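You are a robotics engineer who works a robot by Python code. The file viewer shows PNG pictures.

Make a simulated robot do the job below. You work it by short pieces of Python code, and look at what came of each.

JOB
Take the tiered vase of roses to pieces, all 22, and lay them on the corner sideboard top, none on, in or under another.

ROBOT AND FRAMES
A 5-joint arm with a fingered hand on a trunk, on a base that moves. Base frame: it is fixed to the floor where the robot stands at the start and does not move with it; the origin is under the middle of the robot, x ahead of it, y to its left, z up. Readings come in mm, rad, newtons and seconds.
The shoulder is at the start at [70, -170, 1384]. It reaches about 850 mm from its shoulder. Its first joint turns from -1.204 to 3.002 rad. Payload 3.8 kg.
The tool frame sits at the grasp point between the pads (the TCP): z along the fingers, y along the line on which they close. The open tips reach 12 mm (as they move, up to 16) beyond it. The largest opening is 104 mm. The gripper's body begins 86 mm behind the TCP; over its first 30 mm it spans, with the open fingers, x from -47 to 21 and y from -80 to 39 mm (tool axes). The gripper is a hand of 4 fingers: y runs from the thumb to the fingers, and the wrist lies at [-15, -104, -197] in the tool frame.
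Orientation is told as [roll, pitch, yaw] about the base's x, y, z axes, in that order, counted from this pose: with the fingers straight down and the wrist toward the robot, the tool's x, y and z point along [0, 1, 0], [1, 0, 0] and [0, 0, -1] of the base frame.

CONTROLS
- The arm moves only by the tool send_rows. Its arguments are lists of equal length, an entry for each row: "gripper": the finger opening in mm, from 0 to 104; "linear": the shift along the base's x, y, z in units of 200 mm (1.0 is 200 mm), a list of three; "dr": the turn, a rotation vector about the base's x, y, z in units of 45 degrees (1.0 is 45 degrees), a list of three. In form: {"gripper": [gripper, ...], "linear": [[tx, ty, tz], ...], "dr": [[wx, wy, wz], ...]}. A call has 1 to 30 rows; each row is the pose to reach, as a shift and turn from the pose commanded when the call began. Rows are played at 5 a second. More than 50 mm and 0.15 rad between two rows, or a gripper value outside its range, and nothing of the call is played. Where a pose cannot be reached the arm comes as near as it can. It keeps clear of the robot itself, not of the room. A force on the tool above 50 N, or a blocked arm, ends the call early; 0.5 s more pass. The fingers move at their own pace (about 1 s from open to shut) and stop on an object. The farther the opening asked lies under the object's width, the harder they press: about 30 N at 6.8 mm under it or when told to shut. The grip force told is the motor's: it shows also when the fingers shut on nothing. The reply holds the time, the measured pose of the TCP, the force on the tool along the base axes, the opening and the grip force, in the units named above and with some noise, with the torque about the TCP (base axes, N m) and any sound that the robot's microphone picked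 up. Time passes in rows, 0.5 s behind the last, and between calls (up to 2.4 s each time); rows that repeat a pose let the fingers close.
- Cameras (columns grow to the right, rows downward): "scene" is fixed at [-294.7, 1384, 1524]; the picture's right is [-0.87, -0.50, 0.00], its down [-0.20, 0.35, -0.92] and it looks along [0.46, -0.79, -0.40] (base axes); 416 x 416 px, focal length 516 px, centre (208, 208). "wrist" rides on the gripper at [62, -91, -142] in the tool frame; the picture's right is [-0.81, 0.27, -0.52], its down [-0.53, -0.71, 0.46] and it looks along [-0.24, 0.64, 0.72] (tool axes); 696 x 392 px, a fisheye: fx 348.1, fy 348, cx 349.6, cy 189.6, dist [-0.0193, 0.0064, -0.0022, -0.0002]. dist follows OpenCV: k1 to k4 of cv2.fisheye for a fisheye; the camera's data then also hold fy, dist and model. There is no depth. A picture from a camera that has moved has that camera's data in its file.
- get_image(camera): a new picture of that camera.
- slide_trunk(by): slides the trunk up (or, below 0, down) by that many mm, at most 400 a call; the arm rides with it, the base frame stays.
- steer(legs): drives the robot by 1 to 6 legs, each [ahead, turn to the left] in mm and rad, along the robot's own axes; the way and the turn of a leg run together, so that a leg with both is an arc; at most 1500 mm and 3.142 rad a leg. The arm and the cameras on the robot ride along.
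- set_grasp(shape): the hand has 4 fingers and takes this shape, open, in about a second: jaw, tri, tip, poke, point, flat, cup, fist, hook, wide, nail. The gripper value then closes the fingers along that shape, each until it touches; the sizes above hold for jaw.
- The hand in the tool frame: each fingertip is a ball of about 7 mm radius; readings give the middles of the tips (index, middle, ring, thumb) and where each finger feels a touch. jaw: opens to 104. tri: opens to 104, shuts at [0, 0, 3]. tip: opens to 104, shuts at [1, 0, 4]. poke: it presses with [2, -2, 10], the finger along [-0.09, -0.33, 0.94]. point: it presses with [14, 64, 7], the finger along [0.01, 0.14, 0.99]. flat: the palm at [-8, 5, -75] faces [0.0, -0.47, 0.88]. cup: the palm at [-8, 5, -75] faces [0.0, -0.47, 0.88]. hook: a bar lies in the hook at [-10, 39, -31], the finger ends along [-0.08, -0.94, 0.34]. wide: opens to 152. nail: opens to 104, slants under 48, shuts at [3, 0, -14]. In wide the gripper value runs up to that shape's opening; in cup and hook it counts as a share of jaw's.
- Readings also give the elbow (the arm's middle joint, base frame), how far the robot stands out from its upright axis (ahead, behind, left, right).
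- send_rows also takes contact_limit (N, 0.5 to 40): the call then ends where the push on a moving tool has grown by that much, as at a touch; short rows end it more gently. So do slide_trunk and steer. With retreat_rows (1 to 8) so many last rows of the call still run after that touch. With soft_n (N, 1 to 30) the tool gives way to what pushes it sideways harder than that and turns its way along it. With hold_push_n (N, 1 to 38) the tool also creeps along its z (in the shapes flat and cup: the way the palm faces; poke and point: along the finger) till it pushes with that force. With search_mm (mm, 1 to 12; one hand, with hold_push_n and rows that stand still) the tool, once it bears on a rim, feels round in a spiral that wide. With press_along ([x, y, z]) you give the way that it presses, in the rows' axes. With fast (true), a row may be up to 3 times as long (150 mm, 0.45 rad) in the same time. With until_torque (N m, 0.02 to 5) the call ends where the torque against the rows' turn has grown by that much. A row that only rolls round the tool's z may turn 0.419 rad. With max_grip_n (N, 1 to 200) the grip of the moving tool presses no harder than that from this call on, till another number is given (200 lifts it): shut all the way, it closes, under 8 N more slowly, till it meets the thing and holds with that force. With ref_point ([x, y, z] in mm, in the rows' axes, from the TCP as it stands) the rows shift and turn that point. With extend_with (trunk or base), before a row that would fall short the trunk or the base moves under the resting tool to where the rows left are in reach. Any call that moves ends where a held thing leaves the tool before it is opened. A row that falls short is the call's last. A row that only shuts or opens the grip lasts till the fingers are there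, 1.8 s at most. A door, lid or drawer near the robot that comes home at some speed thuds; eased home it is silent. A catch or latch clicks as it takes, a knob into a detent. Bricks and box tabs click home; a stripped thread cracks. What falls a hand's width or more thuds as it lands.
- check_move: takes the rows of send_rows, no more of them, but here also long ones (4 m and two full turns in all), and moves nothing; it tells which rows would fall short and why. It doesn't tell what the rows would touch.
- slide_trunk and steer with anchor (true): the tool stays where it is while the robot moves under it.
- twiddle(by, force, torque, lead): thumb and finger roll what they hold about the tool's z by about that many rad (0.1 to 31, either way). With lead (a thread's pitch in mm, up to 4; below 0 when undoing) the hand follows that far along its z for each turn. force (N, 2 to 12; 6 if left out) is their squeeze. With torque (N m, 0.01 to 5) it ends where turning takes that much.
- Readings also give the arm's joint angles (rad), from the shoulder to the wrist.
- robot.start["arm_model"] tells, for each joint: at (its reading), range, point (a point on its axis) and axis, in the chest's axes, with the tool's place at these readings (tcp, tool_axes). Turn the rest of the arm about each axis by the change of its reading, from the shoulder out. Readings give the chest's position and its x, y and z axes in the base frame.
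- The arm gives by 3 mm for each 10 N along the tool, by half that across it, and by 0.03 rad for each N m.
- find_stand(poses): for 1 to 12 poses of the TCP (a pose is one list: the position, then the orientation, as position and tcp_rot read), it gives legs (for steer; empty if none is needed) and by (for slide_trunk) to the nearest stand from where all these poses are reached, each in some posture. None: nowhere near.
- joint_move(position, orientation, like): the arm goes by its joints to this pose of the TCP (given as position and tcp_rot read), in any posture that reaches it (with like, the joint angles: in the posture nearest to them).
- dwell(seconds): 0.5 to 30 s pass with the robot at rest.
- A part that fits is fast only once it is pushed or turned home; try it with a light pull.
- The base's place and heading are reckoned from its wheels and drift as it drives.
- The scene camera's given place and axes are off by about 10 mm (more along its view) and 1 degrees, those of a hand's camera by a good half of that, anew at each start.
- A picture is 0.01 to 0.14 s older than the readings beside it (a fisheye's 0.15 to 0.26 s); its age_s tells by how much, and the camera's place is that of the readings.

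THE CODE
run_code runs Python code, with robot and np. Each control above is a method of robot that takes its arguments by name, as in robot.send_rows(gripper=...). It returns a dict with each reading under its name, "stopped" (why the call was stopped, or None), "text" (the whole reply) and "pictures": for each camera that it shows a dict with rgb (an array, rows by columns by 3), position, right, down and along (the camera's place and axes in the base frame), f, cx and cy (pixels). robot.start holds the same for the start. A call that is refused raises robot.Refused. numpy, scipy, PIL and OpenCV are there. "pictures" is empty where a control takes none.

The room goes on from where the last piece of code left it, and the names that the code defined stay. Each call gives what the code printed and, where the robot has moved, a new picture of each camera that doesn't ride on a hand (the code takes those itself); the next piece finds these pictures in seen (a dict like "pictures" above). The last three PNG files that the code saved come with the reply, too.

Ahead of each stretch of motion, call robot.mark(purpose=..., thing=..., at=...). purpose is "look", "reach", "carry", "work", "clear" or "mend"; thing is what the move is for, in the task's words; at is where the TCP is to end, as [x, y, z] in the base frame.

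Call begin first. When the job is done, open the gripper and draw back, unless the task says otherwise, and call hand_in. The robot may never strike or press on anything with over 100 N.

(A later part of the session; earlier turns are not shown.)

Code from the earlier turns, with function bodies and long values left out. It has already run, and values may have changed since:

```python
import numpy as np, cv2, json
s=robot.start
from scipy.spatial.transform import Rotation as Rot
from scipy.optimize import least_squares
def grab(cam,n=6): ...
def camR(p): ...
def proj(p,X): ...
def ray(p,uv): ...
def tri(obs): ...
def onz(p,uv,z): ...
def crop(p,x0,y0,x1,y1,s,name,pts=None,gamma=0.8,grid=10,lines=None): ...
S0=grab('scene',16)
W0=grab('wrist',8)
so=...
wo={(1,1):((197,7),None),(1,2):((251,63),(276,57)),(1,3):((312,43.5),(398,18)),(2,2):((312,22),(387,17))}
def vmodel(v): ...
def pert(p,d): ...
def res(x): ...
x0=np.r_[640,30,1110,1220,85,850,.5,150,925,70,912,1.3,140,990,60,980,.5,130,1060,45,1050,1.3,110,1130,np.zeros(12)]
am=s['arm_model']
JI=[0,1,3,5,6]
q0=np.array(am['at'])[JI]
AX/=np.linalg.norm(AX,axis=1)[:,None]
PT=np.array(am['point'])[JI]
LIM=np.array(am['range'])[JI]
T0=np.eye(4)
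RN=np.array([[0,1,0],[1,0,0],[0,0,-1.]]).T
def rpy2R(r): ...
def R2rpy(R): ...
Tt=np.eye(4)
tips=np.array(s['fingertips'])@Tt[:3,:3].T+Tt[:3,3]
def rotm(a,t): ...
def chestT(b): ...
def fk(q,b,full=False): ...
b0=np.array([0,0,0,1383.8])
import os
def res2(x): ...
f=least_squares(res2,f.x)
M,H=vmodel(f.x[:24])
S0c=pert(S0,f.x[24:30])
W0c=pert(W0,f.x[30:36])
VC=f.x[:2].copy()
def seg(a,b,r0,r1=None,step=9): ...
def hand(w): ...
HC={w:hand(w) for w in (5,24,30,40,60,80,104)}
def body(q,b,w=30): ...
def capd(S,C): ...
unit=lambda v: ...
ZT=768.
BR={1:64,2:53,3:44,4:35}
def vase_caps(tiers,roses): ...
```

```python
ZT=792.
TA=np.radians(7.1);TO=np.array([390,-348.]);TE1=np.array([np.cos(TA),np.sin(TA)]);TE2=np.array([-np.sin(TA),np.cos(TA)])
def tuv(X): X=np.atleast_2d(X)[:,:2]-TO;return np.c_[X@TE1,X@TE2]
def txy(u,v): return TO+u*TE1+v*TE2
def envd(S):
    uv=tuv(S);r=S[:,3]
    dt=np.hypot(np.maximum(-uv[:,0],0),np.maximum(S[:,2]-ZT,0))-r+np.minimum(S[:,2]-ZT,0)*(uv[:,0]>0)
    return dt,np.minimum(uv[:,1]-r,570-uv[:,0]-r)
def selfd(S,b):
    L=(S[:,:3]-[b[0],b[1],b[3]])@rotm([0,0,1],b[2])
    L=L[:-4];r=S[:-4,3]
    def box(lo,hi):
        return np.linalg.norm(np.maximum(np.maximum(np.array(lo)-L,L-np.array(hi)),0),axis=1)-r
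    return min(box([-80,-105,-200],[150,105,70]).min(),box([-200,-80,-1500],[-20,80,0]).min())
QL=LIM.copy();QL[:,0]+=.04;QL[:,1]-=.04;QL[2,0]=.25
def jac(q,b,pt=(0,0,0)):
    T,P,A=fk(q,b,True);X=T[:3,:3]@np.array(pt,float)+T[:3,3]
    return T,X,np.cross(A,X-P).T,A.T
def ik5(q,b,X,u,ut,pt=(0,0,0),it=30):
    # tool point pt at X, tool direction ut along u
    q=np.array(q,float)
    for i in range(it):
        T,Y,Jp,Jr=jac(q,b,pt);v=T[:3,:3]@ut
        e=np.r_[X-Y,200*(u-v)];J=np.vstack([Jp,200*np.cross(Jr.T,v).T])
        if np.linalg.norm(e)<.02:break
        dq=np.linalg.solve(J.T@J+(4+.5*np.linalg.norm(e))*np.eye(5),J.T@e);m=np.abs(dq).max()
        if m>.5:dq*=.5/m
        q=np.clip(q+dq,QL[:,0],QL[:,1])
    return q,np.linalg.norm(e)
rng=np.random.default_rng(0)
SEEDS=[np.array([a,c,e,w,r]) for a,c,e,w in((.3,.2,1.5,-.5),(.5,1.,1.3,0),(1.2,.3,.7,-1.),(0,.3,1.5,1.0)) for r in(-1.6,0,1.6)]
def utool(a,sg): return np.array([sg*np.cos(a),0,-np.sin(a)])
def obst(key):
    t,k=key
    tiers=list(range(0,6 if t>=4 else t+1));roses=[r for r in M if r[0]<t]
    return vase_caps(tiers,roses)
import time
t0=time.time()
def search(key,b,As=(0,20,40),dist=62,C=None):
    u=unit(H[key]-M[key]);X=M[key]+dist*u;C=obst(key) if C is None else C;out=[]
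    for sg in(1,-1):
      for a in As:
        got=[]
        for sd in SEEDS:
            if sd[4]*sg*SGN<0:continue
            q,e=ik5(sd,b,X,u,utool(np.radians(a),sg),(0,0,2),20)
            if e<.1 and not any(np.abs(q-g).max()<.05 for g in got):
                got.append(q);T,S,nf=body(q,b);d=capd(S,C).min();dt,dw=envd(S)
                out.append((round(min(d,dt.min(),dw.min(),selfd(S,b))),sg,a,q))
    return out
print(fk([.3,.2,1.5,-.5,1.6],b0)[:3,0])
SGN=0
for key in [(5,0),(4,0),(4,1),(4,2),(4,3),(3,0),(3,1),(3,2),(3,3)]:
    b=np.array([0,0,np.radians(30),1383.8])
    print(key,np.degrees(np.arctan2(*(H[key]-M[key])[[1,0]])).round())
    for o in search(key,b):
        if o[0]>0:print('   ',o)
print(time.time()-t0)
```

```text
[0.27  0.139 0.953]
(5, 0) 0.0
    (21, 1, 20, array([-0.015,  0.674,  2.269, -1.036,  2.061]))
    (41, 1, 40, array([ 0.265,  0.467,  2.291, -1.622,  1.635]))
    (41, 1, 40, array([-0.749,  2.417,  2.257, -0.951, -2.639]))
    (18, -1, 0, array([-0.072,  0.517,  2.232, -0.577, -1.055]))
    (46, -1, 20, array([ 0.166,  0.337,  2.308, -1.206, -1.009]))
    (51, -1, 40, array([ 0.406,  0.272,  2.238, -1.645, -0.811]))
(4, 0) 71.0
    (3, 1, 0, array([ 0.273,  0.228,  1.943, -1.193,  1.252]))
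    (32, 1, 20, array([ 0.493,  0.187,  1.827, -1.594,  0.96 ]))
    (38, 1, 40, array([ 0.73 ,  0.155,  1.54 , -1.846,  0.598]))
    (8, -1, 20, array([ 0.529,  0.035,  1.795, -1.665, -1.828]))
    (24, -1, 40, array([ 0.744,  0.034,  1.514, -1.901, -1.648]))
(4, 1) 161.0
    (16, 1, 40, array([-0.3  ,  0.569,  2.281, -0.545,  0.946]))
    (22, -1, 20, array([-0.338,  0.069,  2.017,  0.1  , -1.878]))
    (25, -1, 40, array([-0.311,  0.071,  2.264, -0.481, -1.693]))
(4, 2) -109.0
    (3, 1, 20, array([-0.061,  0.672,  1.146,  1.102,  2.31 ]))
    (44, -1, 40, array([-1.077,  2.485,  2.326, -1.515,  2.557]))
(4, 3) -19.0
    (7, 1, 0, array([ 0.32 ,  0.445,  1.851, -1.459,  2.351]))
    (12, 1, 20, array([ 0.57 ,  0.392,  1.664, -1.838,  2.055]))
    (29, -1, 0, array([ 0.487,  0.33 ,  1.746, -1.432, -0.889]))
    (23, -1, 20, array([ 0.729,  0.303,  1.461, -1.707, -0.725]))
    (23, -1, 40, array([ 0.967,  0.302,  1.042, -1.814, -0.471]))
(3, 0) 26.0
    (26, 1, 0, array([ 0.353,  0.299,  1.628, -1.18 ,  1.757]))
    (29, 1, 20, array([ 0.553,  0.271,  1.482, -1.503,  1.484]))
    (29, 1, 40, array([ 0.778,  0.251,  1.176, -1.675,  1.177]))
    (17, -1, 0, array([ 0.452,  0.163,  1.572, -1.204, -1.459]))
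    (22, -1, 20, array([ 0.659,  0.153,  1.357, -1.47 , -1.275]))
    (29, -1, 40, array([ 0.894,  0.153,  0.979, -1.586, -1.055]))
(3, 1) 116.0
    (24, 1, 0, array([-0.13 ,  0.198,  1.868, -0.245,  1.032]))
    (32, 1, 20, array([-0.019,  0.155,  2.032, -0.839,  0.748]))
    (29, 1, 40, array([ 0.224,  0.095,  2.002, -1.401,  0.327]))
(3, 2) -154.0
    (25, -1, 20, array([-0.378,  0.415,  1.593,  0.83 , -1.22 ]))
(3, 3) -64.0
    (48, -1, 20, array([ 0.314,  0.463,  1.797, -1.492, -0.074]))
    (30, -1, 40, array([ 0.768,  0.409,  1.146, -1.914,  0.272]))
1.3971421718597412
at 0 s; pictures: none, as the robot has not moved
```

```python
SGN=0
def best(key,b,As=(0,15),pull=80):
    u=unit(H[key]-M[key]);C=obst(key);out=[]
    for sg in(1,-1):
      X=M[key]+(62 if sg>0 else 48)*u
      for a in As:
        got=[];ut=utool(np.radians(a),sg)
        for sd in SEEDS[:12]:
            if sd[4]*sg<0 and key[0]!=5 :pass
            q,e=ik5(sd,b,X,u,ut,(0,0,2),14)
            if e<.5 and not any(np.abs(q-g).max()<.05 for g in got):
                got.append(q);T,S,nf=body(q,b);d=capd(S,C).min();dt,dw=envd(S);c=min(d,dt.min(),dw.min(),selfd(S,b))
                if c<0:continue
                q2=q;ok=True
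                for l in(.33,.66,1):
                    q2,e=ik5(q2,b,X+l*pull*u,u,ut,(0,0,2),10)
                    if e>.5:ok=False;break
                    T2,S,nf=body(q2,b);dt,dw=envd(S);c=min(c,capd(S,C).min(),dt.min(),dw.min(),selfd(S,b))
                if ok:
                    ang=np.degrees(Rot.from_matrix(T2[:3,:3]@T[:3,:3].T).magnitude())
                    out.append((round(c),sg,a,round(ang),q))
    out.sort(key=lambda o:-o[0]);return out
keys=[(5,0)]+[(t,k) for t in(4,3,2,1) for k in range(4)]
t0=time.time()
print('       ',' '.join('%d%d   '%k for k in keys))
RES={}
for th in(15,30,45,60):
  for h in(1200,1300,1384,1470):
    b=np.array([0,0,np.radians(th),h]);row=[]
    for key in keys:
        o=best(key,b);RES[th,h,key]=o;row.append('%3d%s '%(o[0][0],'+' if o[0][1]>0 else '-') if o else '  .  ')
    print(th,h,' '.join(row).replace('  ',' ',0),flush=True)
    if time.time()-t0>100:break
print(time.time()-t0)
```

```text
50    40    41    42    43    30    31    32    33    20    21    22    23    10    11    12    13   
15 1200  25-   12+    .     .     1-   22+    .     .    35-   31+    .   -39+   35-   35-    .     .    36- 
15 1300  14+   31+    .     .    31-   23+    .     3+   35-   10+    .    12+   35-   35-    .     .    35- 
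15 1384  12+   15+    .     .    31-   21+    .     5+   32-    .     .    31+   35-   28+    .     .    36- 
15 1470  14+    .     .     .    31-   21+    .     6+   31-    1+    .     .    35-    .     .     .    31+ 
30 1200  18+    1+    .     .    32-   15-   23+    .    36-   25+    .     .    22+   35-  -11+    .    35- 
30 1300  24-   28+    .     .    17-   30+   11+    .    35-   31+  -56-  -36+   35-   35-   -6+    .    35- 
30 1384  25-   28+  -52-  -26+   21-   29+   12+  -30-   35-   31+  -30-  -11+   35-   35-   -3+    .    35- 
30 1470  25-   29+  -23-   -6+   23-   27+   12+   10-   35-   31+  -12-    .    35-   35-    1+    .    36- 
45 1200   0-   35-   17+    .     .    35-   35-    .     .    32-   28+    .    28+   35-   35-    .    36- 
45 1300   2-   29-    7+    .     8-   35-   24-    .     .    31+   11+    .    32-   35-   36-    .    35- 
45 1384   .    25+    .     .    17+   31+   25+    .     .    31+    4-    .    35-   35-   35-    .    35- 
45 1470   .    26+    .     .    24+   31+   31+    .     .    31+   28-   32-   35-   35-   36-    .    12- 
60 1200   .    29-    .     .     .    35-    .     .     .    36-    .     .     3-   36-   35-    .     .  
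60 1300  14+   31-    .     .     2+   35-   36-    .     .    36-    .     .    14-   35-   36-    .    36- 
60 1384  16+   34-    .     .     5-   35-   28-    .     .    31+   28+    .    35-   35-   36-    .    35- 
60 1470  26-   32-    .     .    17-   31+   31+    .    17-   31+   31+   36-   36-   35-   36-    .    35- 
36.28635621070862
at 0 s; pictures: none, as the robot has not moved
```

```python
KK=[np.array([[0,-a[2],a[1]],[a[2],0,-a[0]],[-a[1],a[0],0]]) for a in AX];KK2=[k@k for k in KK]
def fkb(Q,b):
    n=len(Q);Tc=chestT(b);R=np.tile(Tc[:3,:3],(n,1,1));p=np.tile(Tc[:3,3],(n,1));P=[];A=[]
    for i in range(5):
        pi=R@PT[i]+p;P.append(pi);A.append(R@AX[i]);t=(Q[:,i]-q0[i])[:,None,None]
        R=R@(np.eye(3)+np.sin(t)*KK[i]+(1-np.cos(t))*KK2[i]);p=pi-R@PT[i]
    return R@T0[:3,:3],R@T0[:3,3]+p,np.stack(P,1),np.stack(A,1)
def ikb(Q,b,X,U,UT,pt=(0,0,2),it=25):
    Q=np.array(Q,float);n=len(Q);UT=np.broadcast_to(UT,(n,3));pt=np.broadcast_to(np.array(pt,float),(n,3))
    for i in range(it+1):
        R,p,P,A=fkb(Q,b);Y=np.einsum('nij,nj->ni',R,pt)+p;v=np.einsum('nij,nj->ni',R,UT)
        e=np.c_[X-Y,200*(U-v)];en=np.linalg.norm(e,axis=1)
        if i==it:break
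        Jt=np.concatenate([np.cross(A,Y[:,None]-P),200*np.cross(A,v[:,None])],2)
        dq=np.linalg.solve(Jt@Jt.transpose(0,2,1)+(2+2*en)[:,None,None]*np.eye(5),(Jt@e[...,None]))[...,0]
        dq*=np.minimum(1,.5/np.maximum(np.abs(dq).max(1),1e-9))[:,None];Q=np.clip(Q+dq,QL[:,0],QL[:,1])
    return Q,en
SD=np.array([[a,c,e,w,r] for a,c,e,w in((.3,.2,1.5,-.7),(.3,1.,1.3,-.7),(0,.7,1.3,.7),(-.3,.2,1.7,.6),(1.,1.2,1.2,-1)) for r in(-2.2,-.8,.8,2.2)])
def clear(q,b,C,w=30):
    T,S,nf=body(q,b,w);dt,dw=envd(S)
    return min(capd(S,C).min() if len(C) else 99,dt.min(),dw.min(),selfd(S,b)+15)
def best(key,b,As=(0,10,20,30),pull=80,C=None,dists=(62,48)):
    u=unit(H[key]-M[key]);C=obst(key) if C is None else C;out=[]
    cb=[(sg,a) for sg in(1,-1) for a in As for _ in SD]
    Q=np.tile(SD,(2*len(As),1));X=np.array([M[key]+(dists[0] if sg>0 else dists[1])*u for sg,a in cb]);UT=np.array([utool(np.radians(a),sg) for sg,a in cb])
    Q,e=ikb(Q,b,X,u,UT);idx=[]
    for i in np.where(e<.3)[0]:
        if not any(cb[i]==cb[j] and np.abs(Q[i]-Q[j]).max()<.05 for j in idx):idx.append(i)
    if not idx:return []
    Qs=[Q[idx]];ok=np.ones(len(idx),bool)
    for l in(.25,.5,.75,1):
        q2,e=ikb(Qs[-1],b,X[idx]+l*pull*u,u,UT[idx],it=8);Qs.append(q2);ok&=e<.3
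    for n,i in enumerate(idx):
        if not ok[n]:continue
        c=min(clear(Qs[j][n],b,C) for j in(0,2,4))
        if c<3:continue
        ang=np.degrees(Rot.from_matrix(fk(Qs[4][n],b)[:3,:3]@fk(Qs[0][n],b)[:3,:3].T).magnitude())
        if ang<30:out.append((round(c),cb[i][0],cb[i][1],round(ang),Qs[0][n]))
    out.sort(key=lambda o:-(min(o[0],22)-.5*abs(o[2])-.3*o[3]));return out
t0=time.time()
print('        ',' '.join('%d%d    '%k for k in keys))
for th in(10,25,40,55):
  for h in(1150,1250,1384,1470):
    b=np.array([0,0,np.radians(th),h]);row=[]
    for key in keys:
        o=best(key,b);RES[th,h,key]=o;row.append('%2d%s%-2d '%(o[0][0],'+' if o[0][1]>0 else '-',o[0][2]) if o else '  .   ')
    print(th,h,' '.join(row),flush=True)
print(time.time()-t0)
```

```text
50     40     41     42     43     30     31     32     33     20     21     22     23     10     11     12     13    
10 1150 23+20   5+0     .    21-30    .    21+0     .      .    34-0   28+0     .    25-30  19-10  28+0     .      .    28-0  
10 1250 23+20  25+10    .     9-30  24-10  21+0     .      .    27-10  24+10    .    30+10  35-0   31-0     .    11+30  28-0  
10 1384   .    32+20    .    14-30  31-10  22+0     .    11+20  18-0   26+20    .    30+10  22-0     .      .    11+30  28+0  
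10 1470   .    24+20    .    16-30  30-10  22+0     .    12+20  19-0   30+20    .    32+20  30-0     .      .      .    27-0  
25 1150  5+0     .      .      .      .     6-0   23+10    .    36-0   14+0     .      .     9+0   36-0   12+30    .    35-10 
25 1250 26-20  19+10    .      .     5+0   26+0   25+30    .    35-10  28+0     .      .    36-0   36-0     .      .    35-10 
25 1384 33-20  20+10  19+30    .    27-10  25+0     .     7-10  35-10  25+0    4+30   9+10  36-0   28+0     .      .    28+0  
25 1470 17-10  20+10  17+30   4+20  28-10  24+0     .    15-30  15-0   23+0   13+30  18-30  36-0     .      .      .    35-0  
40 1150   .    12+0   24+10    .      .    36-0   16-0     .      .    28+0   30+10    .     7+0   28+0   35-0     .    35-0  
40 1250   .    16+0   23+10    .      .    28+0   30+10    .      .    28+0   14+20    .    26+0   28+0   34-0     .    35-10 
40 1384 38-30  17+10    .      .    18-0   28+0   28+0     .      .    28+0   29-0     .    35-0   36-0   28+0     .    36-20 
40 1470 21-30  19+10    .      .    17-0   27+0   28+0     .    36-20  28+0   35-10  29-20  36-0   36-0   28+0     .    26-10 
55 1150 37+30  24-10    .      .    19-30  29-0   35-0     .      .    36-0     .      .    26-30  36-0   28+0     .      .   
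55 1250 23+20  24-10    .      .    21-30  28+0   35-0     .      .    28+0     .      .    19-0   28+0   36-0     .    36-30 
55 1384 20-10  29-10    .      .     7-0   28+0   28+0     .    11-30  28+0     .      .    35-0   36-0   28+0     .    35-10 
55 1470 24+20  30+20    .      .    27+10  28+0   28+0     .    13-10  28+0    6+10  35-10  36-0   36-0   36-0     .    29-20 
9.189757585525513
at 0 s; pictures: none, as the robot has not moved
```

```python
t0=time.time()
print('             ',' '.join('%d%d    '%k for k in keys))
for bx in(0,-80,-160):
 for th in(15,25,35):
  for h in(1250,1384,1470):
    b=np.array([bx,0,np.radians(th),h]);row=[]
    for key in keys:
        o=best(key,b,As=(0,10,20,30,40,50));RES[bx,th,h,key]=o;row.append('%2d%s%-2d '%(o[0][0],'+' if o[0][1]>0 else '-',o[0][2]) if o else '  .   ')
    print('%4d'%bx,th,h,' '.join(row),flush=True)
print(time.time()-t0)
```

```text
50     40     41     42     43     30     31     32     33     20     21     22     23     10     11     12     13    
   0 15 1250 23+20  23+10    .    33-40  16-0   22+0    6+30    .    34-0   25+10    .    36-40  36-0   33-0   13+40   3+40  35-0  
   0 15 1384 23+20  20+10    .    32-40  30-10  23+0   30+50   4+10  32-0   24+20    .    28+10  33-0   35-0   43+50  36+40  28+0  
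   0 15 1470 23+20  24+20    .    32-40  30-10  23+0   29-50   7+20  32-0   26+20    .    32+20  35-0     .      .    29-50  36-0  
   0 25 1250 26-20  19+10    .      .     5+0   26+0   25+30    .    35-10  28+0     .      .    36-0   36-0    9+40    .    35-10 
   0 25 1384 33-20  20+10  19+30    .    27-10  25+0   10+40   7-10  35-10  25+0    4+30   9+10  36-0   28+0   14+50  22-50  28+0  
   0 25 1470 17-10  20+10  17+30   4+20  28-10  24+0   16+50  22-40  15-0   23+0   13+30  18-30  36-0     .    14+50  37-50  35-0  
   0 35 1250 15-10   6+10  35+30  32+50  12+0   28+0   28+0     .      .    28+0   20-0   18+50  35-0   28+0   28+0     .    35-10 
   0 35 1384 34-20  18+10   9-20  40+50  30-10  28+0   28+0     .    36-20  28+0   22-10    .    35-0   28+0   28+0     .    10-0  
   0 35 1470 34-20  19+10  19-30    .    22-10  26+0   28+0   13-20  27-30  28+0   25-10  33-30  35-0   28+0   28+0   37-50  35-10 
 -80 15 1250 23+20  21+10    .    22-30  17-0   24+0   27+30  17-50  36-0   28+0     .    27+10  36-0     .    30+40  34+40  28+0  
 -80 15 1384 23+20  21+10    .    20-30  17-0   24+0   22+40   4+10  34-0   28+0     .    30+10   6+0     .    43+50  36+40  28+0  
 -80 15 1470 23+20  21+10    .    20-30  17-0     .    43+50  19-40  34-0     .     8-50  26-30    .      .    24+40  26+50    .   
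 -80 25 1250 33-20  19+10  14+30    .    26-10  27+0   18+10    .    36-0   28+0   36+40    .    35-0   28+0   18+30    .    35-0  
 -80 25 1384 33-20  19+10  35+40    .    26-10  26+0   10+0    7-10  24-0   28+0   36+40  23+20  36-0     .     7+0   30+40  28+0  
 -80 25 1470 33-20  20+10  36+40  12+30  27-10  25+0   16+10  22-40  22-0   28+0   35+40  19-30    .      .     8+10  39+40  35-10 
 -80 35 1250 33-20  17+10    .      .    17-0   28+0   22+0     .    16-0   28+0   27-0     .    35-0   28+0   28+0     .    35-10 
 -80 35 1384 33-20  17+10  19-30    .    17-0   28+0   28+0     .    35-10  28+0   34-10    .    36-0     .    28+0     .    36-0  
 -80 35 1470 19-10  18+10  19-30    .    17-0   28+0   28+0   14-20  36-20  28+0   36-20  25+30  35-0     .    30+10  36-40  35-10 
-160 15 1250 23+20    .    17+50  22-30    .      .    17+10  25-40  36-0   28+0     .    30+10    .      .    31+30  36+40  36-0  
-160 15 1384 23+20    .      .    21-30    .      .    32+30  25-40  36-0     .      .    32+20    .      .    29+30  30-50    .   
-160 15 1470 23+20    .      .    21-30    .      .    28+30  25-40  36-0     .      .    27-30    .      .      .      .      .   
-160 25 1250 33-20  18+10  25-30  22-30   5+0     .    21+10   5-10  36-0   28+0   16-20  25+20    .      .    21+0   15-50  35-0  
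-160 25 1384 33-20  18+10  25-30   9+30   4+0     .    23+10  22-40  34-0     .    19-20  35+30    .      .    22+10  25-50  32+20 
-160 25 1470 33-20  18+10  25-30  19-30    .      .    24+10  22-40  33-0     .    34+40  23-30    .      .      .      .      .   
-160 35 1250 25+20  32+20  21-30   3-20  17-0   28+0   24+10    .    36-0   28+0   35-10   3+10  19+0     .    28+0     .    35-10 
-160 35 1384 33-20  17+10  20-30   6+20  17-0     .    19+0   13-20  35-10  28+0   28-10  16-30    .      .    28+0   25+50  35-0  
-160 35 1470 17-10  17+10  24+30  16+30   7+0     .    19+0   18-30  19-0     .    36-30  36-40    .      .    32+20  43+50    .   
21.79281449317932
at 0 s; pictures: none, as the robot has not moved
```

```python
ordA=[(5,0),(4,2),(4,3),(3,3),(3,2),(2,2),(2,3),(1,3),(1,2)];ordB=[(4,1),(4,0),(3,1),(3,0),(2,1),(2,0),(1,1),(1,0)]
order=ordA+ordB
def obs2(key): return vase_caps(range(6),order[order.index(key)+1:])
def table(ks,bs,As=(-10,0,10,20,30,40,50)):
    print('             ',' '.join('%d%d     '%k for k in ks))
    for bb in bs:
        b=np.array([bb[0],bb[1],np.radians(bb[2]),bb[3]]);row=[]
        for key in ks:
            o=best(key,b,As=As,C=obs2(key),dists=(64,50));row.append('%2d%s%-3d '%(o[0][0],'+' if o[0][1]>0 else '-',o[0][2]) if o else '  .    ')
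        print(bb,' '.join(row),flush=True)
table(ordA,[(0,0,th,h) for th in(0,5,10,15,20) for h in(1200,1290,1384,1450)])
table(ordB,[(0,0,th,h) for th in(35,42,50,60) for h in(1100,1200,1290,1384,1470)])
```

```text
50      42      43      33      32      22      23      13      12     
(0, 0, 0, 1200) 38+30     .     28-10   26-40     .       .     12+30   24+30     .    
(0, 0, 0, 1290) 33+40     .     32-10   26-40     .       .     12+30   29+40     .    
(0, 0, 0, 1384) 14+50     .     32-10   26-40     .       .      7+20    7+-10    .    
(0, 0, 0, 1450)   .       .     27-10   27-40     .      3+40    4+10   15+10     .    
(0, 0, 5, 1200) 25+20   11+40   15-0    24-40     .     14+0     4+10   23+10     .    
(0, 0, 5, 1290) 18+30    6+30   33-10   28-40     .     17+0     4+10   24+10     .    
(0, 0, 5, 1384) 16+50   10+30   17-0    28-40     .     17+0     5+10   23+10     .    
(0, 0, 5, 1450)   .     12+30   28-10   29-40     .     19+10    5+10   24+10    4+50  
(0, 0, 10, 1200) 19-10   13-30    8-0    16-30     .     23-30   11+20   19+0    10+30  
(0, 0, 10, 1290) 28+30   18-40   17-0    17-30     .     31+10   11+20   22+0    12+30  
(0, 0, 10, 1384) 25+50   15-30   17-0    17-30   12+20   31+10   11+20   23+0    21+40  
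(0, 0, 10, 1450)  6+50   17-30   17-0    17-30   12+20   34+20   11+20   22+0    20+40  
(0, 0, 15, 1200) 18-10     .     11-30     .       .     27-40   18+30   27+0      .    
(0, 0, 15, 1290) 25+20   34-40   18-0    19-30    4+20   19+10   18+30   30+0    36+40  
(0, 0, 15, 1384) 25+20   34-40   18-0    18-30    5+10   30+10   13+20   30+0    38+40  
(0, 0, 15, 1450) 25+20   33-40   18-0    18-30    5+10   34+20   13+20   30+0    37+40  
(0, 0, 20, 1200) 18-10     .       .      8-20     .       .     20+30   25+0      .    
(0, 0, 20, 1290) 27-20     .     19-0    22-30    4-20    3+10   20+30   25+0    29-50  
(0, 0, 20, 1384) 25+20     .     19-0    21-30   24-40   18+10   19+30   30+0    33+40  
(0, 0, 20, 1450) 25+20     .     19-0    20-30   24-40   34+20   19+30   30+0    35+40  
              41      40      31      30      21      20      11      10     
(0, 0, 35, 1100) 37+30     .       .     15+0      .       .       .       .    
(0, 0, 35, 1200) 26-0      .      4+10   14+0    18--10  19-30    3-30     .    
(0, 0, 35, 1290) 37+30   19+10   19-30   13-10   19-0    19-30   26+50     .    
(0, 0, 35, 1384)  9-20   20+10   13-30   13-10   20-10   19-30    4-0      .    
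(0, 0, 35, 1470) 21+-10  21+10   16-30   14-10   24-10   20-30   10-0      .    
(0, 0, 42, 1100) 29+10    8+0      .     22+0      .       .     33--10  18+20  
(0, 0, 42, 1200) 26+10   19-0      .     27+10     .      5-20   37-0      .    
(0, 0, 42, 1290) 28+10   16+0    20-30   26+10     .     18-30   37-0      .    
(0, 0, 42, 1384)   .     29+10   19-30   10-10   37-0    18-30   37-0     5-30  
(0, 0, 42, 1470) 39-50   20+10   18-30   12-10   37-10   19-30   37-0      .    
(0, 0, 50, 1100)  7+-10  30-10    3+20   30+0      .       .       .     30+0   
(0, 0, 50, 1200)   .     29-10   12+10   26+0      .      5-20   37-10   22+30  
(0, 0, 50, 1290)   .     30-10   21-30   20+0      .     18-30   30-0     4-40  
(0, 0, 50, 1384)   .     19-0    19-30   34+20     .     18-30   31-0    18-30  
(0, 0, 50, 1470)   .     19+10   18-30    8-10   37-0    18-30   33-0      .    
(0, 0, 60, 1100)   .     25-10     .     26+0      .     16-50     .     30+0   
(0, 0, 60, 1200)   .     24-10     .     30+0      .      4-20   38-30   30+0   
(0, 0, 60, 1290)   .     26-10   11+0    28+0      .     20-30   36-20    4-20  
(0, 0, 60, 1384)   .     28-10   32-40   28+10     .     20-30   22-0    33-30  
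(0, 0, 60, 1470)   .     19-0    35-40   27-40   17-0    18-30   26-0      .
at 0 s; pictures: none, as the robot has not moved
```

```python
def places(b,sg,a,uv,azs,C,zz=17,slope=3,w=24):
    X=np.r_[txy(*uv),ZT+zz];ut=utool(np.radians(a),sg);sd=np.array([[.3,.3,1.4,-1.,r] for r in(-2,-1,0,1,2)]+[[.2,.6,.8,.3,r] for r in(-1,0,1)])
    cb=[az for az in azs for _ in sd];sl=np.radians(slope)
    U=np.array([[np.cos(np.radians(z))*np.cos(sl),np.sin(np.radians(z))*np.cos(sl),np.sin(sl)] for z in cb])
    Q,e=ikb(np.tile(sd,(len(azs),1)),b,X,U,ut);out=[];idx=[]
    for i in np.where(e<.3)[0]:
        if any(cb[i]==cb[j] and np.abs(Q[i]-Q[j]).max()<.05 for j in idx):continue
        idx.append(i);T,S,nf=body(Q[i],b,w);dt,dw=envd(S)
        c=min(capd(S,C).min(),dt[nf:].min(),dw.min(),selfd(S,b)+15)
        if dt[:nf].min()>-2 and c>5:out.append((round(c),round(dt[:nf].min()),cb[i],round(np.degrees(np.arcsin(T[2,1]))),Q[i]))
    return out
b=np.array([0,0,np.radians(16),1384]);C=vase_caps(range(6),order[1:])
for sg,a in((1,0),(1,20),(1,40),(-1,0),(-1,30),(-1,40)):
    print(sg,a)
    for v in(80,150):
        for u in(50,150,250,330,400):
            o=places(b,sg,a,(u,v),range(-173,180,15),C)
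            print('   ',(u,v),[(x[2],x[3],x[0]) for x in o if abs(x[3])<40])
```

```text
1 0
    (50, 80) [(-38, -8, 29), (-23, -11, 19), (-8, -13, 14), (7, -13, 14), (22, -12, 7), (37, -10, 5), (52, -7, 7)]
    (150, 80) [(-68, -3, 15), (-53, -9, 8), (-38, -13, 18), (-23, -15, 15), (-8, -16, 10), (7, -15, 11), (22, -14, 5), (52, -6, 9), (67, 1, 16), (82, 11, 16), (97, 26, 7)]
    (250, 80) [(-38, -21, 17), (-23, -21, 9), (7, -20, 5), (67, 1, 8), (82, 15, 26)]
    (330, 80) [(67, -2, 9), (82, 18, 26)]
    (400, 80) []
    (50, 150) [(-53, -11, 51), (-38, -17, 68), (-23, -19, 66), (-8, -20, 65), (7, -20, 65), (22, -19, 55), (37, -17, 51), (52, -14, 57), (67, -8, 49), (82, 0, 37), (97, 13, 20)]
    (150, 150) [(-23, -21, 13), (52, -13, 26), (67, -7, 16), (82, 4, 40), (97, 22, 48)]
    (250, 150) [(82, 7, 18), (97, 32, 59)]
    (330, 150) []
    (400, 150) []
1 20
    (50, 80) [(-23, -5, 13), (-8, -10, 11), (7, -14, 11), (22, -17, 7), (37, -18, 10), (52, -18, 16), (67, -17, 24), (82, -14, 30), (97, -6, 11)]
    (150, 80) [(-38, -8, 10), (-23, -12, 6), (37, -23, 5), (67, -21, 17), (82, -15, 35), (97, -1, 41), (112, 18, 15)]
    (250, 80) [(97, 1, 43), (112, 32, 30)]
    (330, 80) []
    (400, 80) []
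    (50, 150) [(-8, -16, 22), (7, -20, 22), (22, -23, 32), (37, -26, 18), (52, -28, 12), (97, -26, 55), (112, -1, 51), (127, 33, 25)]
    (150, 150) [(112, 10, 66)]
    (250, 150) [(112, 22, 48)]
    (330, 150) [(112, 33, 19)]
    (400, 150) []
1 40
    (50, 80) []
    (150, 80) []
    (250, 80) [(127, -15, 26), (127, 17, 40)]
    (330, 80) []
    (400, 80) []
    (50, 150) [(142, -14, 52), (142, 21, 35)]
    (150, 150) [(142, -21, 43)]
    (250, 150) []
    (330, 150) []
    (400, 150) []
-1 0
    (50, 80) [(-173, -12, 14), (-158, -13, 8), (-143, -12, 7), (-128, -9, 11), (-113, -5, 7), (142, -4, 27), (157, -9, 18), (172, -11, 14)]
    (150, 80) [(-173, -16, 10), (-143, -14, 5), (-128, -10, 11), (-113, -4, 19), (-98, 6, 26), (-83, 21, 9), (127, -5, 18), (142, -10, 16), (157, -13, 13), (172, -15, 9)]
    (250, 80) [(-128, -15, 6), (-98, 9, 29), (-83, 34, 23)]
    (330, 80) [(-98, 9, 19)]
    (400, 80) []
    (50, 150) [(-173, -19, 49), (-158, -20, 46), (-143, -19, 38), (-128, -17, 41), (-113, -14, 60), (-98, -7, 52), (-83, 7, 31), (-68, 33, 20), (142, -11, 50), (157, -16, 48), (172, -18, 46)]
    (150, 150) [(-113, -14, 12), (-98, -4, 19), (-83, 16, 56)]
    (250, 150) [(-83, 25, 41)]
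    (330, 150) [(-83, 36, 22)]
    (400, 150) []
-1 30
    (50, 80) []
    (150, 80) []
    (250, 80) []
    (330, 80) []
    (400, 80) []
    (50, 150) [(-113, 3, 13), (-98, 19, 10)]
    (150, 150) [(-113, 10, 44), (-98, 34, 44)]
    (250, 150) [(-113, 16, 40)]
    (330, 150) [(-113, 20, 25)]
    (400, 150) []
-1 40
    (50, 80) []
    (150, 80) []
    (250, 80) []
    (330, 80) []
    (400, 80) []
    (50, 150) []
    (150, 150) [(-113, 15, 42)]
    (250, 150) [(-113, 26, 45)]
    (330, 150) []
    (400, 150) []
at 0 s; pictures: none, as the robot has not moved
```

```python
for th in(10,12,14,16):
    b=np.array([0,0,np.radians(th),1384]);print(th)
    for key in[(5,0),(4,2),(4,3)]:
        for ds in((64,50),(70,56)):
            o=best(key,b,As=(0,10,20,25,30,35,40),C=obs2(key),dists=ds);print('  ',key,ds,[x[:4] for x in o])
b=np.array([0,0,np.radians(14),1384])
for o in best((5,0),b,As=(0,10,15,20),C=obs2((5,0))):
    T=fk(o[4],b);print(o,T[:3,2],T[:3,:3]@[62,-91,-142]+T[:3,3])
C=vase_caps(range(6),order)
print([round(clear(q0,np.array([0,0,np.radians(t),1384]),C,104)) for t in range(0,16,2)],[round(capd(body(q0,np.array([0,0,np.radians(t),1384]),104)[1],C).min()) for t in range(0,16,2)])
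```

```text
10
   (5, 0) (64, 50) [(10, 1, 40, 1)]
   (5, 0) (70, 56) [(12, 1, 40, 0), (4, 1, 35, 1)]
   (4, 2) (64, 50) [(15, -1, 30, 2), (18, -1, 35, 5), (21, -1, 40, 8), (11, -1, 25, 1), (8, -1, 20, 4), (15, 1, 35, 3), (18, 1, 40, 9), (11, 1, 30, 3), (6, 1, 25, 7)]
   (4, 2) (70, 56) [(18, -1, 30, 2), (21, -1, 35, 6), (20, 1, 35, 3), (14, -1, 25, 1), (16, 1, 30, 4), (11, -1, 20, 5), (24, -1, 40, 9), (22, 1, 40, 10), (11, 1, 25, 8), (5, 1, 20, 10)]
   (4, 3) (64, 50) [(17, -1, 0, 3), (33, -1, 10, 3), (32, -1, 20, 3), (30, -1, 25, 3), (28, -1, 30, 3), (25, -1, 35, 3), (3, 1, 25, 2), (5, 1, 30, 2), (7, 1, 35, 2), (9, 1, 40, 2)]
   (4, 3) (70, 56) [(22, -1, 0, 3), (36, -1, 10, 3), (33, -1, 20, 3), (31, -1, 25, 3), (29, -1, 30, 3), (4, 1, 20, 2), (6, 1, 25, 2), (8, 1, 30, 2), (10, 1, 35, 2), (12, 1, 40, 2)]
12
   (5, 0) (64, 50) [(18, 1, 40, 0), (3, 1, 10, 1), (6, 1, 20, 1), (12, 1, 35, 0), (7, 1, 25, 1), (8, 1, 30, 0)]
   (5, 0) (70, 56) [(19, 1, 40, 0), (3, 1, 10, 1), (14, 1, 35, 0), (6, 1, 20, 1), (7, 1, 25, 1), (9, 1, 30, 0)]
   (4, 2) (64, 50) [(23, -1, 30, 0), (29, -1, 35, 6), (15, -1, 25, 6), (34, -1, 40, 10), (19, 1, 40, 10), (7, -1, 20, 11)]
   (4, 2) (70, 56) [(27, -1, 30, 0), (20, -1, 25, 7), (33, -1, 35, 6), (13, -1, 20, 13), (23, 1, 40, 11), (38, -1, 40, 11), (4, 1, 20, 13)]
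   (4, 3) (64, 50) [(18, -1, 0, 3), (33, -1, 10, 3), (31, -1, 20, 3), (29, -1, 25, 3), (27, -1, 30, 3), (25, -1, 35, 3), (4, 1, 25, 2), (6, 1, 30, 2), (7, 1, 35, 2), (9, 1, 40, 1)]
   (4, 3) (70, 56) [(23, -1, 0, 3), (35, -1, 10, 3), (32, -1, 20, 3), (30, -1, 25, 3), (29, -1, 30, 3), (27, -1, 35, 2), (5, 1, 20, 2), (7, 1, 25, 2), (13, 1, 40, 1), (8, 1, 30, 2), (10, 1, 35, 1)]
14
   (5, 0) (64, 50) [(20, 1, 20, 0), (13, 1, 10, 0), (20, 1, 25, 0), (21, 1, 30, 0), (5, 1, 0, 0), (23, 1, 35, 0), (27, 1, 40, 0), (3, -1, 40, 1)]
   (5, 0) (70, 56) [(18, 1, 10, 0), (20, 1, 20, 0), (9, 1, 0, 0), (20, 1, 25, 0), (21, 1, 30, 0), (24, 1, 35, 0), (28, 1, 40, 0), (6, -1, 40, 1)]
   (4, 2) (64, 50) [(28, -1, 35, 5), (34, -1, 40, 12)]
   (4, 2) (70, 56) [(33, -1, 35, 6), (38, -1, 40, 13)]
   (4, 3) (64, 50) [(18, -1, 0, 3), (33, -1, 10, 3), (30, -1, 20, 3), (28, -1, 25, 3), (26, -1, 30, 2), (24, -1, 35, 2), (3, 1, 20, 2), (5, 1, 25, 2), (6, 1, 30, 2), (8, 1, 35, 1), (10, 1, 40, 1)]
   (4, 3) (70, 56) [(23, -1, 0, 3), (34, -1, 10, 3), (31, -1, 20, 3), (29, -1, 25, 3), (28, -1, 30, 2), (26, -1, 35, 2), (8, 1, 25, 2), (5, 1, 20, 2), (9, 1, 30, 2), (11, 1, 35, 1), (13, 1, 40, 1)]
16
   (5, 0) (64, 50) [(25, 1, 20, 0), (31, 1, 25, 0), (13, 1, 10, 1), (34, 1, 30, 0), (5, 1, 0, 0), (35, 1, 35, 0), (37, 1, 40, 0), (10, -1, 40, 1)]
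   (5, 0) (70, 56) [(18, 1, 10, 1), (30, 1, 20, 0), (34, 1, 25, 0), (8, 1, 0, 1), (34, 1, 30, 0), (35, 1, 35, 0), (38, 1, 40, 0), (12, -1, 40, 0), (3, -1, 35, 1)]
   (4, 2) (64, 50) [(33, -1, 40, 15)]
   (4, 2) (70, 56) [(38, -1, 40, 17)]
   (4, 3) (64, 50) [(18, -1, 0, 3), (32, -1, 10, 3), (29, -1, 20, 3), (27, -1, 25, 2), (25, -1, 30, 2), (23, -1, 35, 2), (4, 1, 20, 2), (6, 1, 25, 2), (7, 1, 30, 1), (9, 1, 35, 1), (10, 1, 40, 0)]
   (4, 3) (70, 56) [(23, -1, 0, 3), (33, -1, 10, 3), (30, -1, 20, 3), (28, -1, 25, 2), (27, -1, 30, 2), (25, -1, 35, 1), (6, 1, 20, 2), (8, 1, 25, 2), (10, 1, 30, 1), (12, 1, 35, 1), (14, 1, 40, 0)]
(20, 1, 20, 0, array([ 0.225, -0.012,  2.132, -1.063,  1.343])) [ 0.565  0.751 -0.342] [ 482.201  -11.653 1292.88 ]
(17, 1, 15, 0, array([ 0.183, -0.015,  2.117, -0.937,  1.396])) [ 0.591  0.764 -0.259] [ 476.24   -16.756 1282.526]
(12, 1, 10, 0, array([ 0.147, -0.017,  2.093, -0.808,  1.448])) [ 0.61   0.773 -0.174] [ 470.869  -21.544 1271.432]
(4, 1, 0, 0, array([ 0.093, -0.024,  2.022, -0.544,  1.547])) [ 0.628  0.779 -0.   ] [ 462.28   -30.096 1247.368]
[21, 21, 21, 21, 21, 21, 21, 21] [109, 96, 84, 73, 63, 54, 48, 43]
at 0 s; pictures: none, as the robot has not moved
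```

```python
VIEWS=[]
def state(n=1):
    # readings at rest, from picture calls (nothing moves)
    return LAST
def look(name=None,n=6):
    rs=[robot.get_image(camera='wrist') for i in range(n)]
    ps=[r['pictures']['wrist'] for r in rs]
    p=dict(ps[-1]);p['rgb']=np.mean([q['rgb'].astype(float) for q in ps],0).round().astype(np.uint8)
    for k in('position','right','down','along'): p[k]=np.mean([q[k] for q in ps],0)
    p['sd']=np.std([q['position'] for q in ps],0);p['r']=LAST;p['name']=name;VIEWS.append(p);return p
def show(r):
    print({k:r.get(k) for k in('stopped','time','position','tcp_rot','force','gripper_width','gripper_force','joint angles','robot x, y, heading','chest position')})
LAST=s;W0['r']=s;W0['name']='start';VIEWS.append(W0)
robot.mark(purpose='reach',thing='white top rose',at=[623,25,1191])
LAST=robot.steer(legs=[[0,0.24]]);print(LAST['text'])
W1=look('turn');print(W1['sd'],W1['position'])
crop(W1,0,0,696,392,2,'w0.png',grid=20,pts={'%d%d'%k:H[k] for k in H})
print(robot.get_image(camera='wrist').keys())
```

```text
time: 1.4
position: [361.2, -68.4, 980.5]
tcp_rot: [0.006, 0.001, 0.248]
force: [0.1, 0.1, 0.1]
torque: [-0.01, -0.04, 0.01]
gripper_width: 103.8
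gripper_force: 0.1
shape: jaw
fingertips: [[6.0, 57.7, 3.2], [-10.9, 59.4, 3.9], [-28.5, 58.5, -0.1], [-0.3, -58.9, 2.1]]
joint angles: [-0.382, -0.01, 0.0, 2.494, 0.0, -1.464, -0.009]
elbow: [12.2, -167.7, 1058.1]
trunk travel left (down, up): [-836.0, 104.0]
robot x, y, heading: [4.7, 1.9, 0.243]
stands out: [409.0, 272.0, 309.0, 309.0]
chest position: [-0.5, -0.3, 1383.8]
chest axes: [[0.9707, 0.2403, 0.0], [-0.2403, 0.9707, 0.0003], [0.0, -0.0003, 1.0]]
[0. 0. 0.] [ 256.8  -29.7 1122.7]
dict_keys(['stopped', 'text', 'taken', 'pictures'])
at 1 s; pictures: scene, w0.png
```

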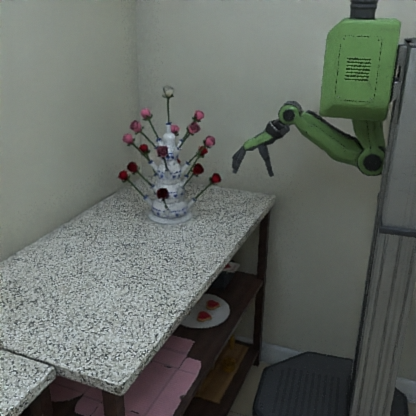

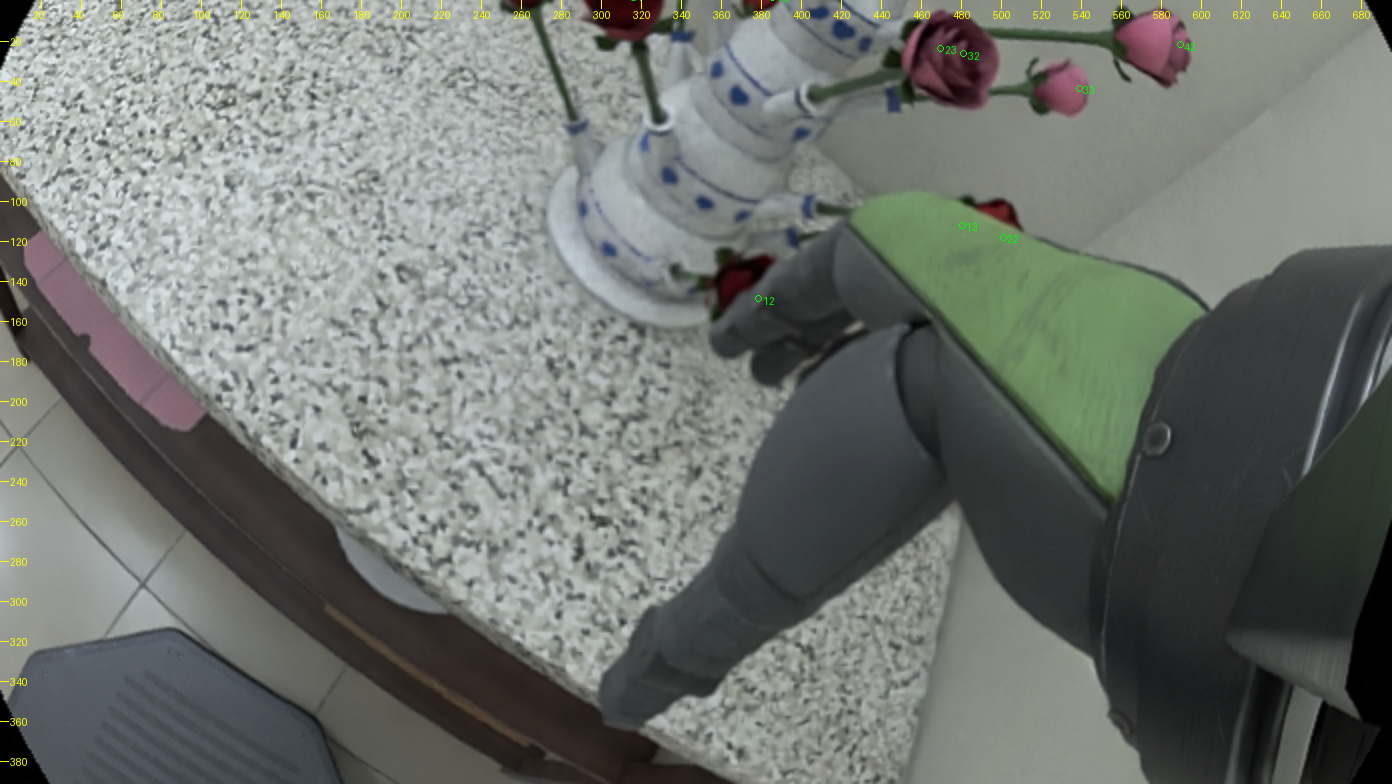

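```python
def curq(r=None): r=r or LAST;return np.array(r['joint angles'])[JI]
def curb(r=None):
    r=r or LAST;c=r['chest position'];a=r['chest axes'][0];return np.array([c[0],c[1],np.arctan2(a[1],a[0]),c[2]])
def curT(r=None):
    r=r or LAST;T=np.eye(4);T[:3,:3]=rpy2R(r['tcp_rot']);T[:3,3]=r['position'];return T
def held_rose(ut,pt,dist,L_in=60):
    ut=np.array(ut);pt=np.array(pt,float)
    return np.vstack([seg(pt-(dist+L_in)*ut,pt+(90-dist)*ut,3,step=12),[[*(pt+(106-dist)*ut),19]]])
def allS(q,b,w,held=None):
    T,S,nf=body(q,b,w)
    if held is not None:
        Hh=np.c_[held[:,:3]@T[:3,:3].T+T[:3,3],held[:,3]];return T,S,Hh
    return T,S,None
def dists(q,b,C,w,held=None):
    T,S,Hh=allS(q,b,w,held);A=S if Hh is None else np.vstack([Hh,S]);dt,dw=envd(A)
    return T,np.array([capd(A,C).min() if len(C) else 99,dt.min(),dw.min(),selfd(A,b)+15])
def plan(qa,qb,b,C,w=30,held=None,N=14,marg=35,vias=(),it=25,tilt=None):
    ks=np.array([qa,*vias,qb]);Q=np.array([np.interp(np.linspace(0,1,N+2),np.linspace(0,1,len(ks)),ks[:,j]) for j in range(5)]).T
    da=dists(qa,b,C,w,held)[1];db=dists(qb,b,C,w,held)[1];i=np.arange(N+2)[:,None]
    MG=np.minimum(np.minimum(marg*np.array([1,1.3,1,.7]),da+12*i),db+12*(N+1-i))
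    def feat(q,i):
        T,d=dists(q,b,C,w,held);c=np.maximum(MG[i]-d,0)
        if tilt is not None:c=np.r_[c,tilt[1]*(T[:3,:3]@tilt[0])[:2]]
        return np.r_[T[:3,3],q*np.array([200,200,150,120,90])],c
    D1=np.diff(np.eye(N+2),1,axis=0);D2=np.diff(np.eye(N+2),2,axis=0);D=np.vstack([.5*D1,1.5*D2]);WC=4
    def ev(Q):
        F=[feat(Q[i],i) for i in range(N+2)];return np.array([f[0] for f in F]),np.array([f[1] for f in F])
    F,Cc=ev(Q);cost=lambda F,Cc:((D@F)**2).sum()+((WC*Cc[1:-1])**2).sum();c0=cost(F,Cc);lam=300;nc=Cc.shape[1]
    for k in range(it):
        J=np.zeros((len(D)*8+N*nc,N*5))
        for i in range(1,N+1):
            for j in range(5):
                q=Q[i].copy();q[j]+=.004;f_,c_=feat(q,i);col=(i-1)*5+j
                J[:len(D)*8,col]=np.outer(D[:,i],(f_-F[i])/.004).ravel();J[len(D)*8+(i-1)*nc:len(D)*8+i*nc,col]=WC*(c_-Cc[i])/.004
        r=np.r_[(D@F).ravel(),(WC*Cc[1:-1]).ravel()];done=True
        for tr in range(7):
            Qn=Q.copy();Qn[1:-1]=np.clip(Q[1:-1]-np.linalg.solve(J.T@J+lam*np.eye(N*5),J.T@r).reshape(N,5),np.minimum(QL[:,0],np.minimum(qa,qb)),np.maximum(QL[:,1],np.maximum(qa,qb)))
            Fn,Cn=ev(Qn);c1=cost(Fn,Cn)
            if c1<c0:done=c1>c0*.998;Q,F,Cc,c0=Qn,Fn,Cn,c1;lam/=3;break
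            lam*=6
        if done:break
    return Q
from scipy.interpolate import CubicSpline
def resample(Q,b,step=38,rstep=.135,ease=(True,True)):
    cs=CubicSpline(np.linspace(0,1,len(Q)),Q,bc_type='natural');t=np.linspace(0,1,161);R,p,_,_=fkb(cs(t),b)
    dl=np.maximum(np.linalg.norm(np.diff(p,axis=0),axis=1)/step,Rot.from_matrix(R[1:]@R[:-1].transpose(0,2,1)).magnitude()/rstep)
    dl=np.maximum(dl,np.abs(np.diff(cs(t),axis=0)).max(1)/.2)+1e-9
    L=np.r_[0,np.cumsum(dl)];n=1
    while True:
        v=np.ones(n)
        if ease[0]:v[0]=.45
        if ease[1]:
            v[-1]=.3
            if n>2:v[-2]=.7
        if v.sum()>=L[-1]:break
        n+=1
    return cs(np.interp(np.cumsum(v)/v.sum()*L[-1],L,t))
def report(Q,b,C,w,held=None):
    d=np.array([dists(q,b,C,w,held)[1] for q in Q]);print('n',len(Q),'obj',d[:,0].round().astype(int).tolist(),'min table/wall/self',d[:,1:].min(0).round())
def torows(Ts,ws,T0_):
    return dict(gripper=[float(x) for x in ws],linear=[((T[:3,3]-T0_[:3,3])/200).tolist() for T in Ts],dr=[(Rot.from_matrix(T[:3,:3]@T0_[:3,:3].T).as_rotvec()/(np.pi/4)).tolist() for T in Ts])
def dT(A,B): return (A[:3,3]-B[:3,3]).round(1),Rot.from_matrix(A[:3,:3]@B[:3,:3].T).as_rotvec().round(3)
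b=curb();print(b,dT(curT(),fk(curq(),b)))
key=(5,0);u=unit(H[key]-M[key]);ut=utool(np.radians(15),1);PTG=np.array([0,0,2.]);C=vase_caps(range(6),order)
qg,e=ik5([0.183,-0.015,2.117,-0.937,1.396],b,M[key]+66*u,u,ut,PTG);Tg=fk(qg,b);print(qg,e)
qp,e=ik5(qg,b,M[key]+70*u-55*Tg[:3,2],u,ut,PTG);print(qp,e)
Q=plan(curq(),qp,b,C,w=60,marg=45);Qr=resample(Q,b);report(Qr,b,C,60)
CMD=curT()
for q in Qr:
    T=fk(q,b);print(q,T[:3,3].round(),(T[:3,:3]@[62,-91,-142]+T[:3,3]).round(),T[:3,:3]@[-.24,.64,.72])
print(robot.check_move(**torows([fk(q,b) for q in Qr],[60]*len(Qr),CMD))['text'])
```

```text
[  -0.5     -0.3      0.243 1383.8  ] (array([ 0.9, -0.8, -1. ]), array([0.001, 0.004, 0.002]))
[ 0.193 -0.018  2.121 -0.952  1.393] 2.9569566204569633e-06
[ 0.121  0.112  2.299 -1.059  1.524] 1.7348781127888084e-05
n 18 obj [61, 57, 54, 52, 51, 53, 57, 61, 62, 57, 39, 24, 26, 23, 20, 24, 22, 22] min table/wall/self [180.  98.  25.]
[-0.372  0.004  2.494 -1.473  0.061] [364. -68. 984.] [ 263.  -30. 1127.] [ 0.672 -0.088 -0.726]
[-0.35   0.036  2.494 -1.493  0.215] [371. -70. 989.] [ 277.  -30. 1136.] [ 0.652 -0.116 -0.74 ]
[-0.329  0.066  2.494 -1.513  0.368] [379. -72. 994.] [ 291.  -31. 1145.] [ 0.629 -0.14  -0.755]
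[-0.309  0.093  2.494 -1.534  0.518] [387. -74. 999.] [ 304.  -33. 1154.] [ 0.605 -0.161 -0.771]
[-0.29   0.12   2.494 -1.555  0.666] [ 395.  -77. 1005.] [ 318.  -37. 1163.] [ 0.58  -0.177 -0.786]
[-0.271  0.144  2.494 -1.575  0.812] [ 403.  -79. 1011.] [ 332.  -41. 1172.] [ 0.555 -0.189 -0.801]
[-0.252  0.167  2.494 -1.595  0.956] [ 411.  -82. 1018.] [ 344.  -47. 1181.] [ 0.532 -0.196 -0.815]
[-0.233  0.187  2.494 -1.613  1.098] [ 420.  -84. 1025.] [ 357.  -54. 1190.] [ 0.511 -0.198 -0.828]
[-0.214  0.205  2.494 -1.627  1.238] [ 430.  -87. 1033.] [ 368.  -61. 1200.] [ 0.495 -0.193 -0.839]
[-0.19   0.219  2.494 -1.63   1.372] [ 442.  -88. 1043.] [ 380.  -68. 1211.] [ 0.493 -0.179 -0.843]
[-0.156  0.21   2.494 -1.58   1.445] [ 462.  -79. 1064.] [ 387.  -69. 1227.] [ 0.549 -0.137 -0.816]
[-0.12   0.178  2.494 -1.499  1.43 ] [ 481.  -62. 1091.] [ 389.  -63. 1245.] [ 0.635 -0.085 -0.758]
[-0.083  0.143  2.494 -1.419  1.414] [ 498.  -47. 1119.] [ 390.  -57. 1263.] [ 0.713 -0.036 -0.69 ]
[-0.044  0.115  2.495 -1.342  1.407] [ 512.  -35. 1150.] [ 391.  -53. 1281.] [ 0.782  0.005 -0.612]
[ 0.     0.109  2.486 -1.263  1.409] [ 528.  -28. 1182.] [ 393.  -51. 1298.] [ 0.844  0.03  -0.522]
[ 0.059  0.113  2.425 -1.163  1.445] [ 554.  -23. 1206.] [ 409.  -51. 1308.] [ 0.887  0.05  -0.443]
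[ 0.102  0.112  2.339 -1.09   1.499] [ 579.  -20. 1209.] [ 432.  -52. 1307.] [ 0.896  0.064 -0.423]
[ 0.121  0.112  2.299 -1.059  1.524] [ 590.  -19. 1208.] [ 442.  -52. 1305.] [ 0.898  0.07  -0.418]
every row is in reach
fingertips at the last pose, as now bent (base frame): [[636.0, -52.0, 1213.0], [634.0, -55.0, 1197.0], [629.0, -61.0, 1181.0], [545.0, 22.0, 1208.0]]
at 1 s; pictures: scene
```

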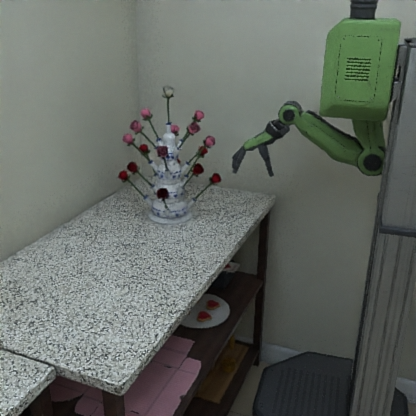

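```python
WCUR=104.
def send(Ts,ws,**kw):
    global LAST,CMD,WCUR
    if np.isscalar(ws):ws=[ws]*len(Ts)
    assert len(Ts)<=30
    LAST=robot.send_rows(**torows(Ts,ws,CMD),**kw);WCUR=ws[-1]
    if LAST['stopped'] or 'short' in LAST['text']:
        print('STOP',LAST['text']);CMD=curT()
    else:CMD=Ts[-1].copy()
    print('pos',LAST['position'],'err',*dT(curT(),Ts[-1]),'F',LAST['force'],'w',LAST['gripper_width'],LAST['gripper_force'],'chest',LAST['chest position'][2],'t',LAST['time'])
    ex=[l for l in LAST['text'].split('\n') if l.split(':')[0] not in s]
    if ex:print(ex)
    return LAST
Q1=resample(np.vstack([curq(),Qr[:11]]),b,ease=(True,True))
send([fk(q,b) for q in Q1],np.interp(range(len(Q1)),[-1,7],[104,40]))
print(LAST['text'])
W2=look('mid')
crop(W2,0,0,696,392,2,'w0.png',grid=20,pts={'%d%d'%k:H[k] for k in H})
```

```text
pos [461.4, -78.5, 1065.0] err [-0.4  0.2  0.8] [ 0.003  0.001 -0.002] F [0.3, 0.3, -0.1] w 39.6 0.0 chest 1383.8 t 4.3
["joints allow a turn about the tool's z of: [0.0, 0.0]"]
time: 4.3
position: [461.4, -78.5, 1065.0]
tcp_rot: [0.711, 0.203, -0.779]
force: [0.3, 0.3, -0.1]
torque: [0.0, -0.02, 0.0]
gripper_width: 39.6
gripper_force: 0.0
shape: jaw
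fingertips: [[6.5, 26.4, 4.1], [-11.0, 26.6, 4.0], [-27.1, 28.4, -0.1], [-0.1, -28.3, 3.1]]
joint angles: [-0.155, 0.209, 0.0, 2.498, 0.0, -1.585, 1.449]
elbow: [105.0, -222.8, 1054.1]
joints allow a turn about the tool's z of: [0.0, 0.0]
trunk travel left (down, up): [-836.0, 104.0]
robot x, y, heading: [4.7, 1.9, 0.243]
stands out: [461.0, 272.0, 309.0, 309.0]
chest position: [-0.6, -0.2, 1383.8]
chest axes: [[0.9708, 0.2398, 0.0001], [-0.2398, 0.9708, 0.0002], [0.0, -0.0002, 1.0]]
at 4 s; pictures: scene, w0.png
```

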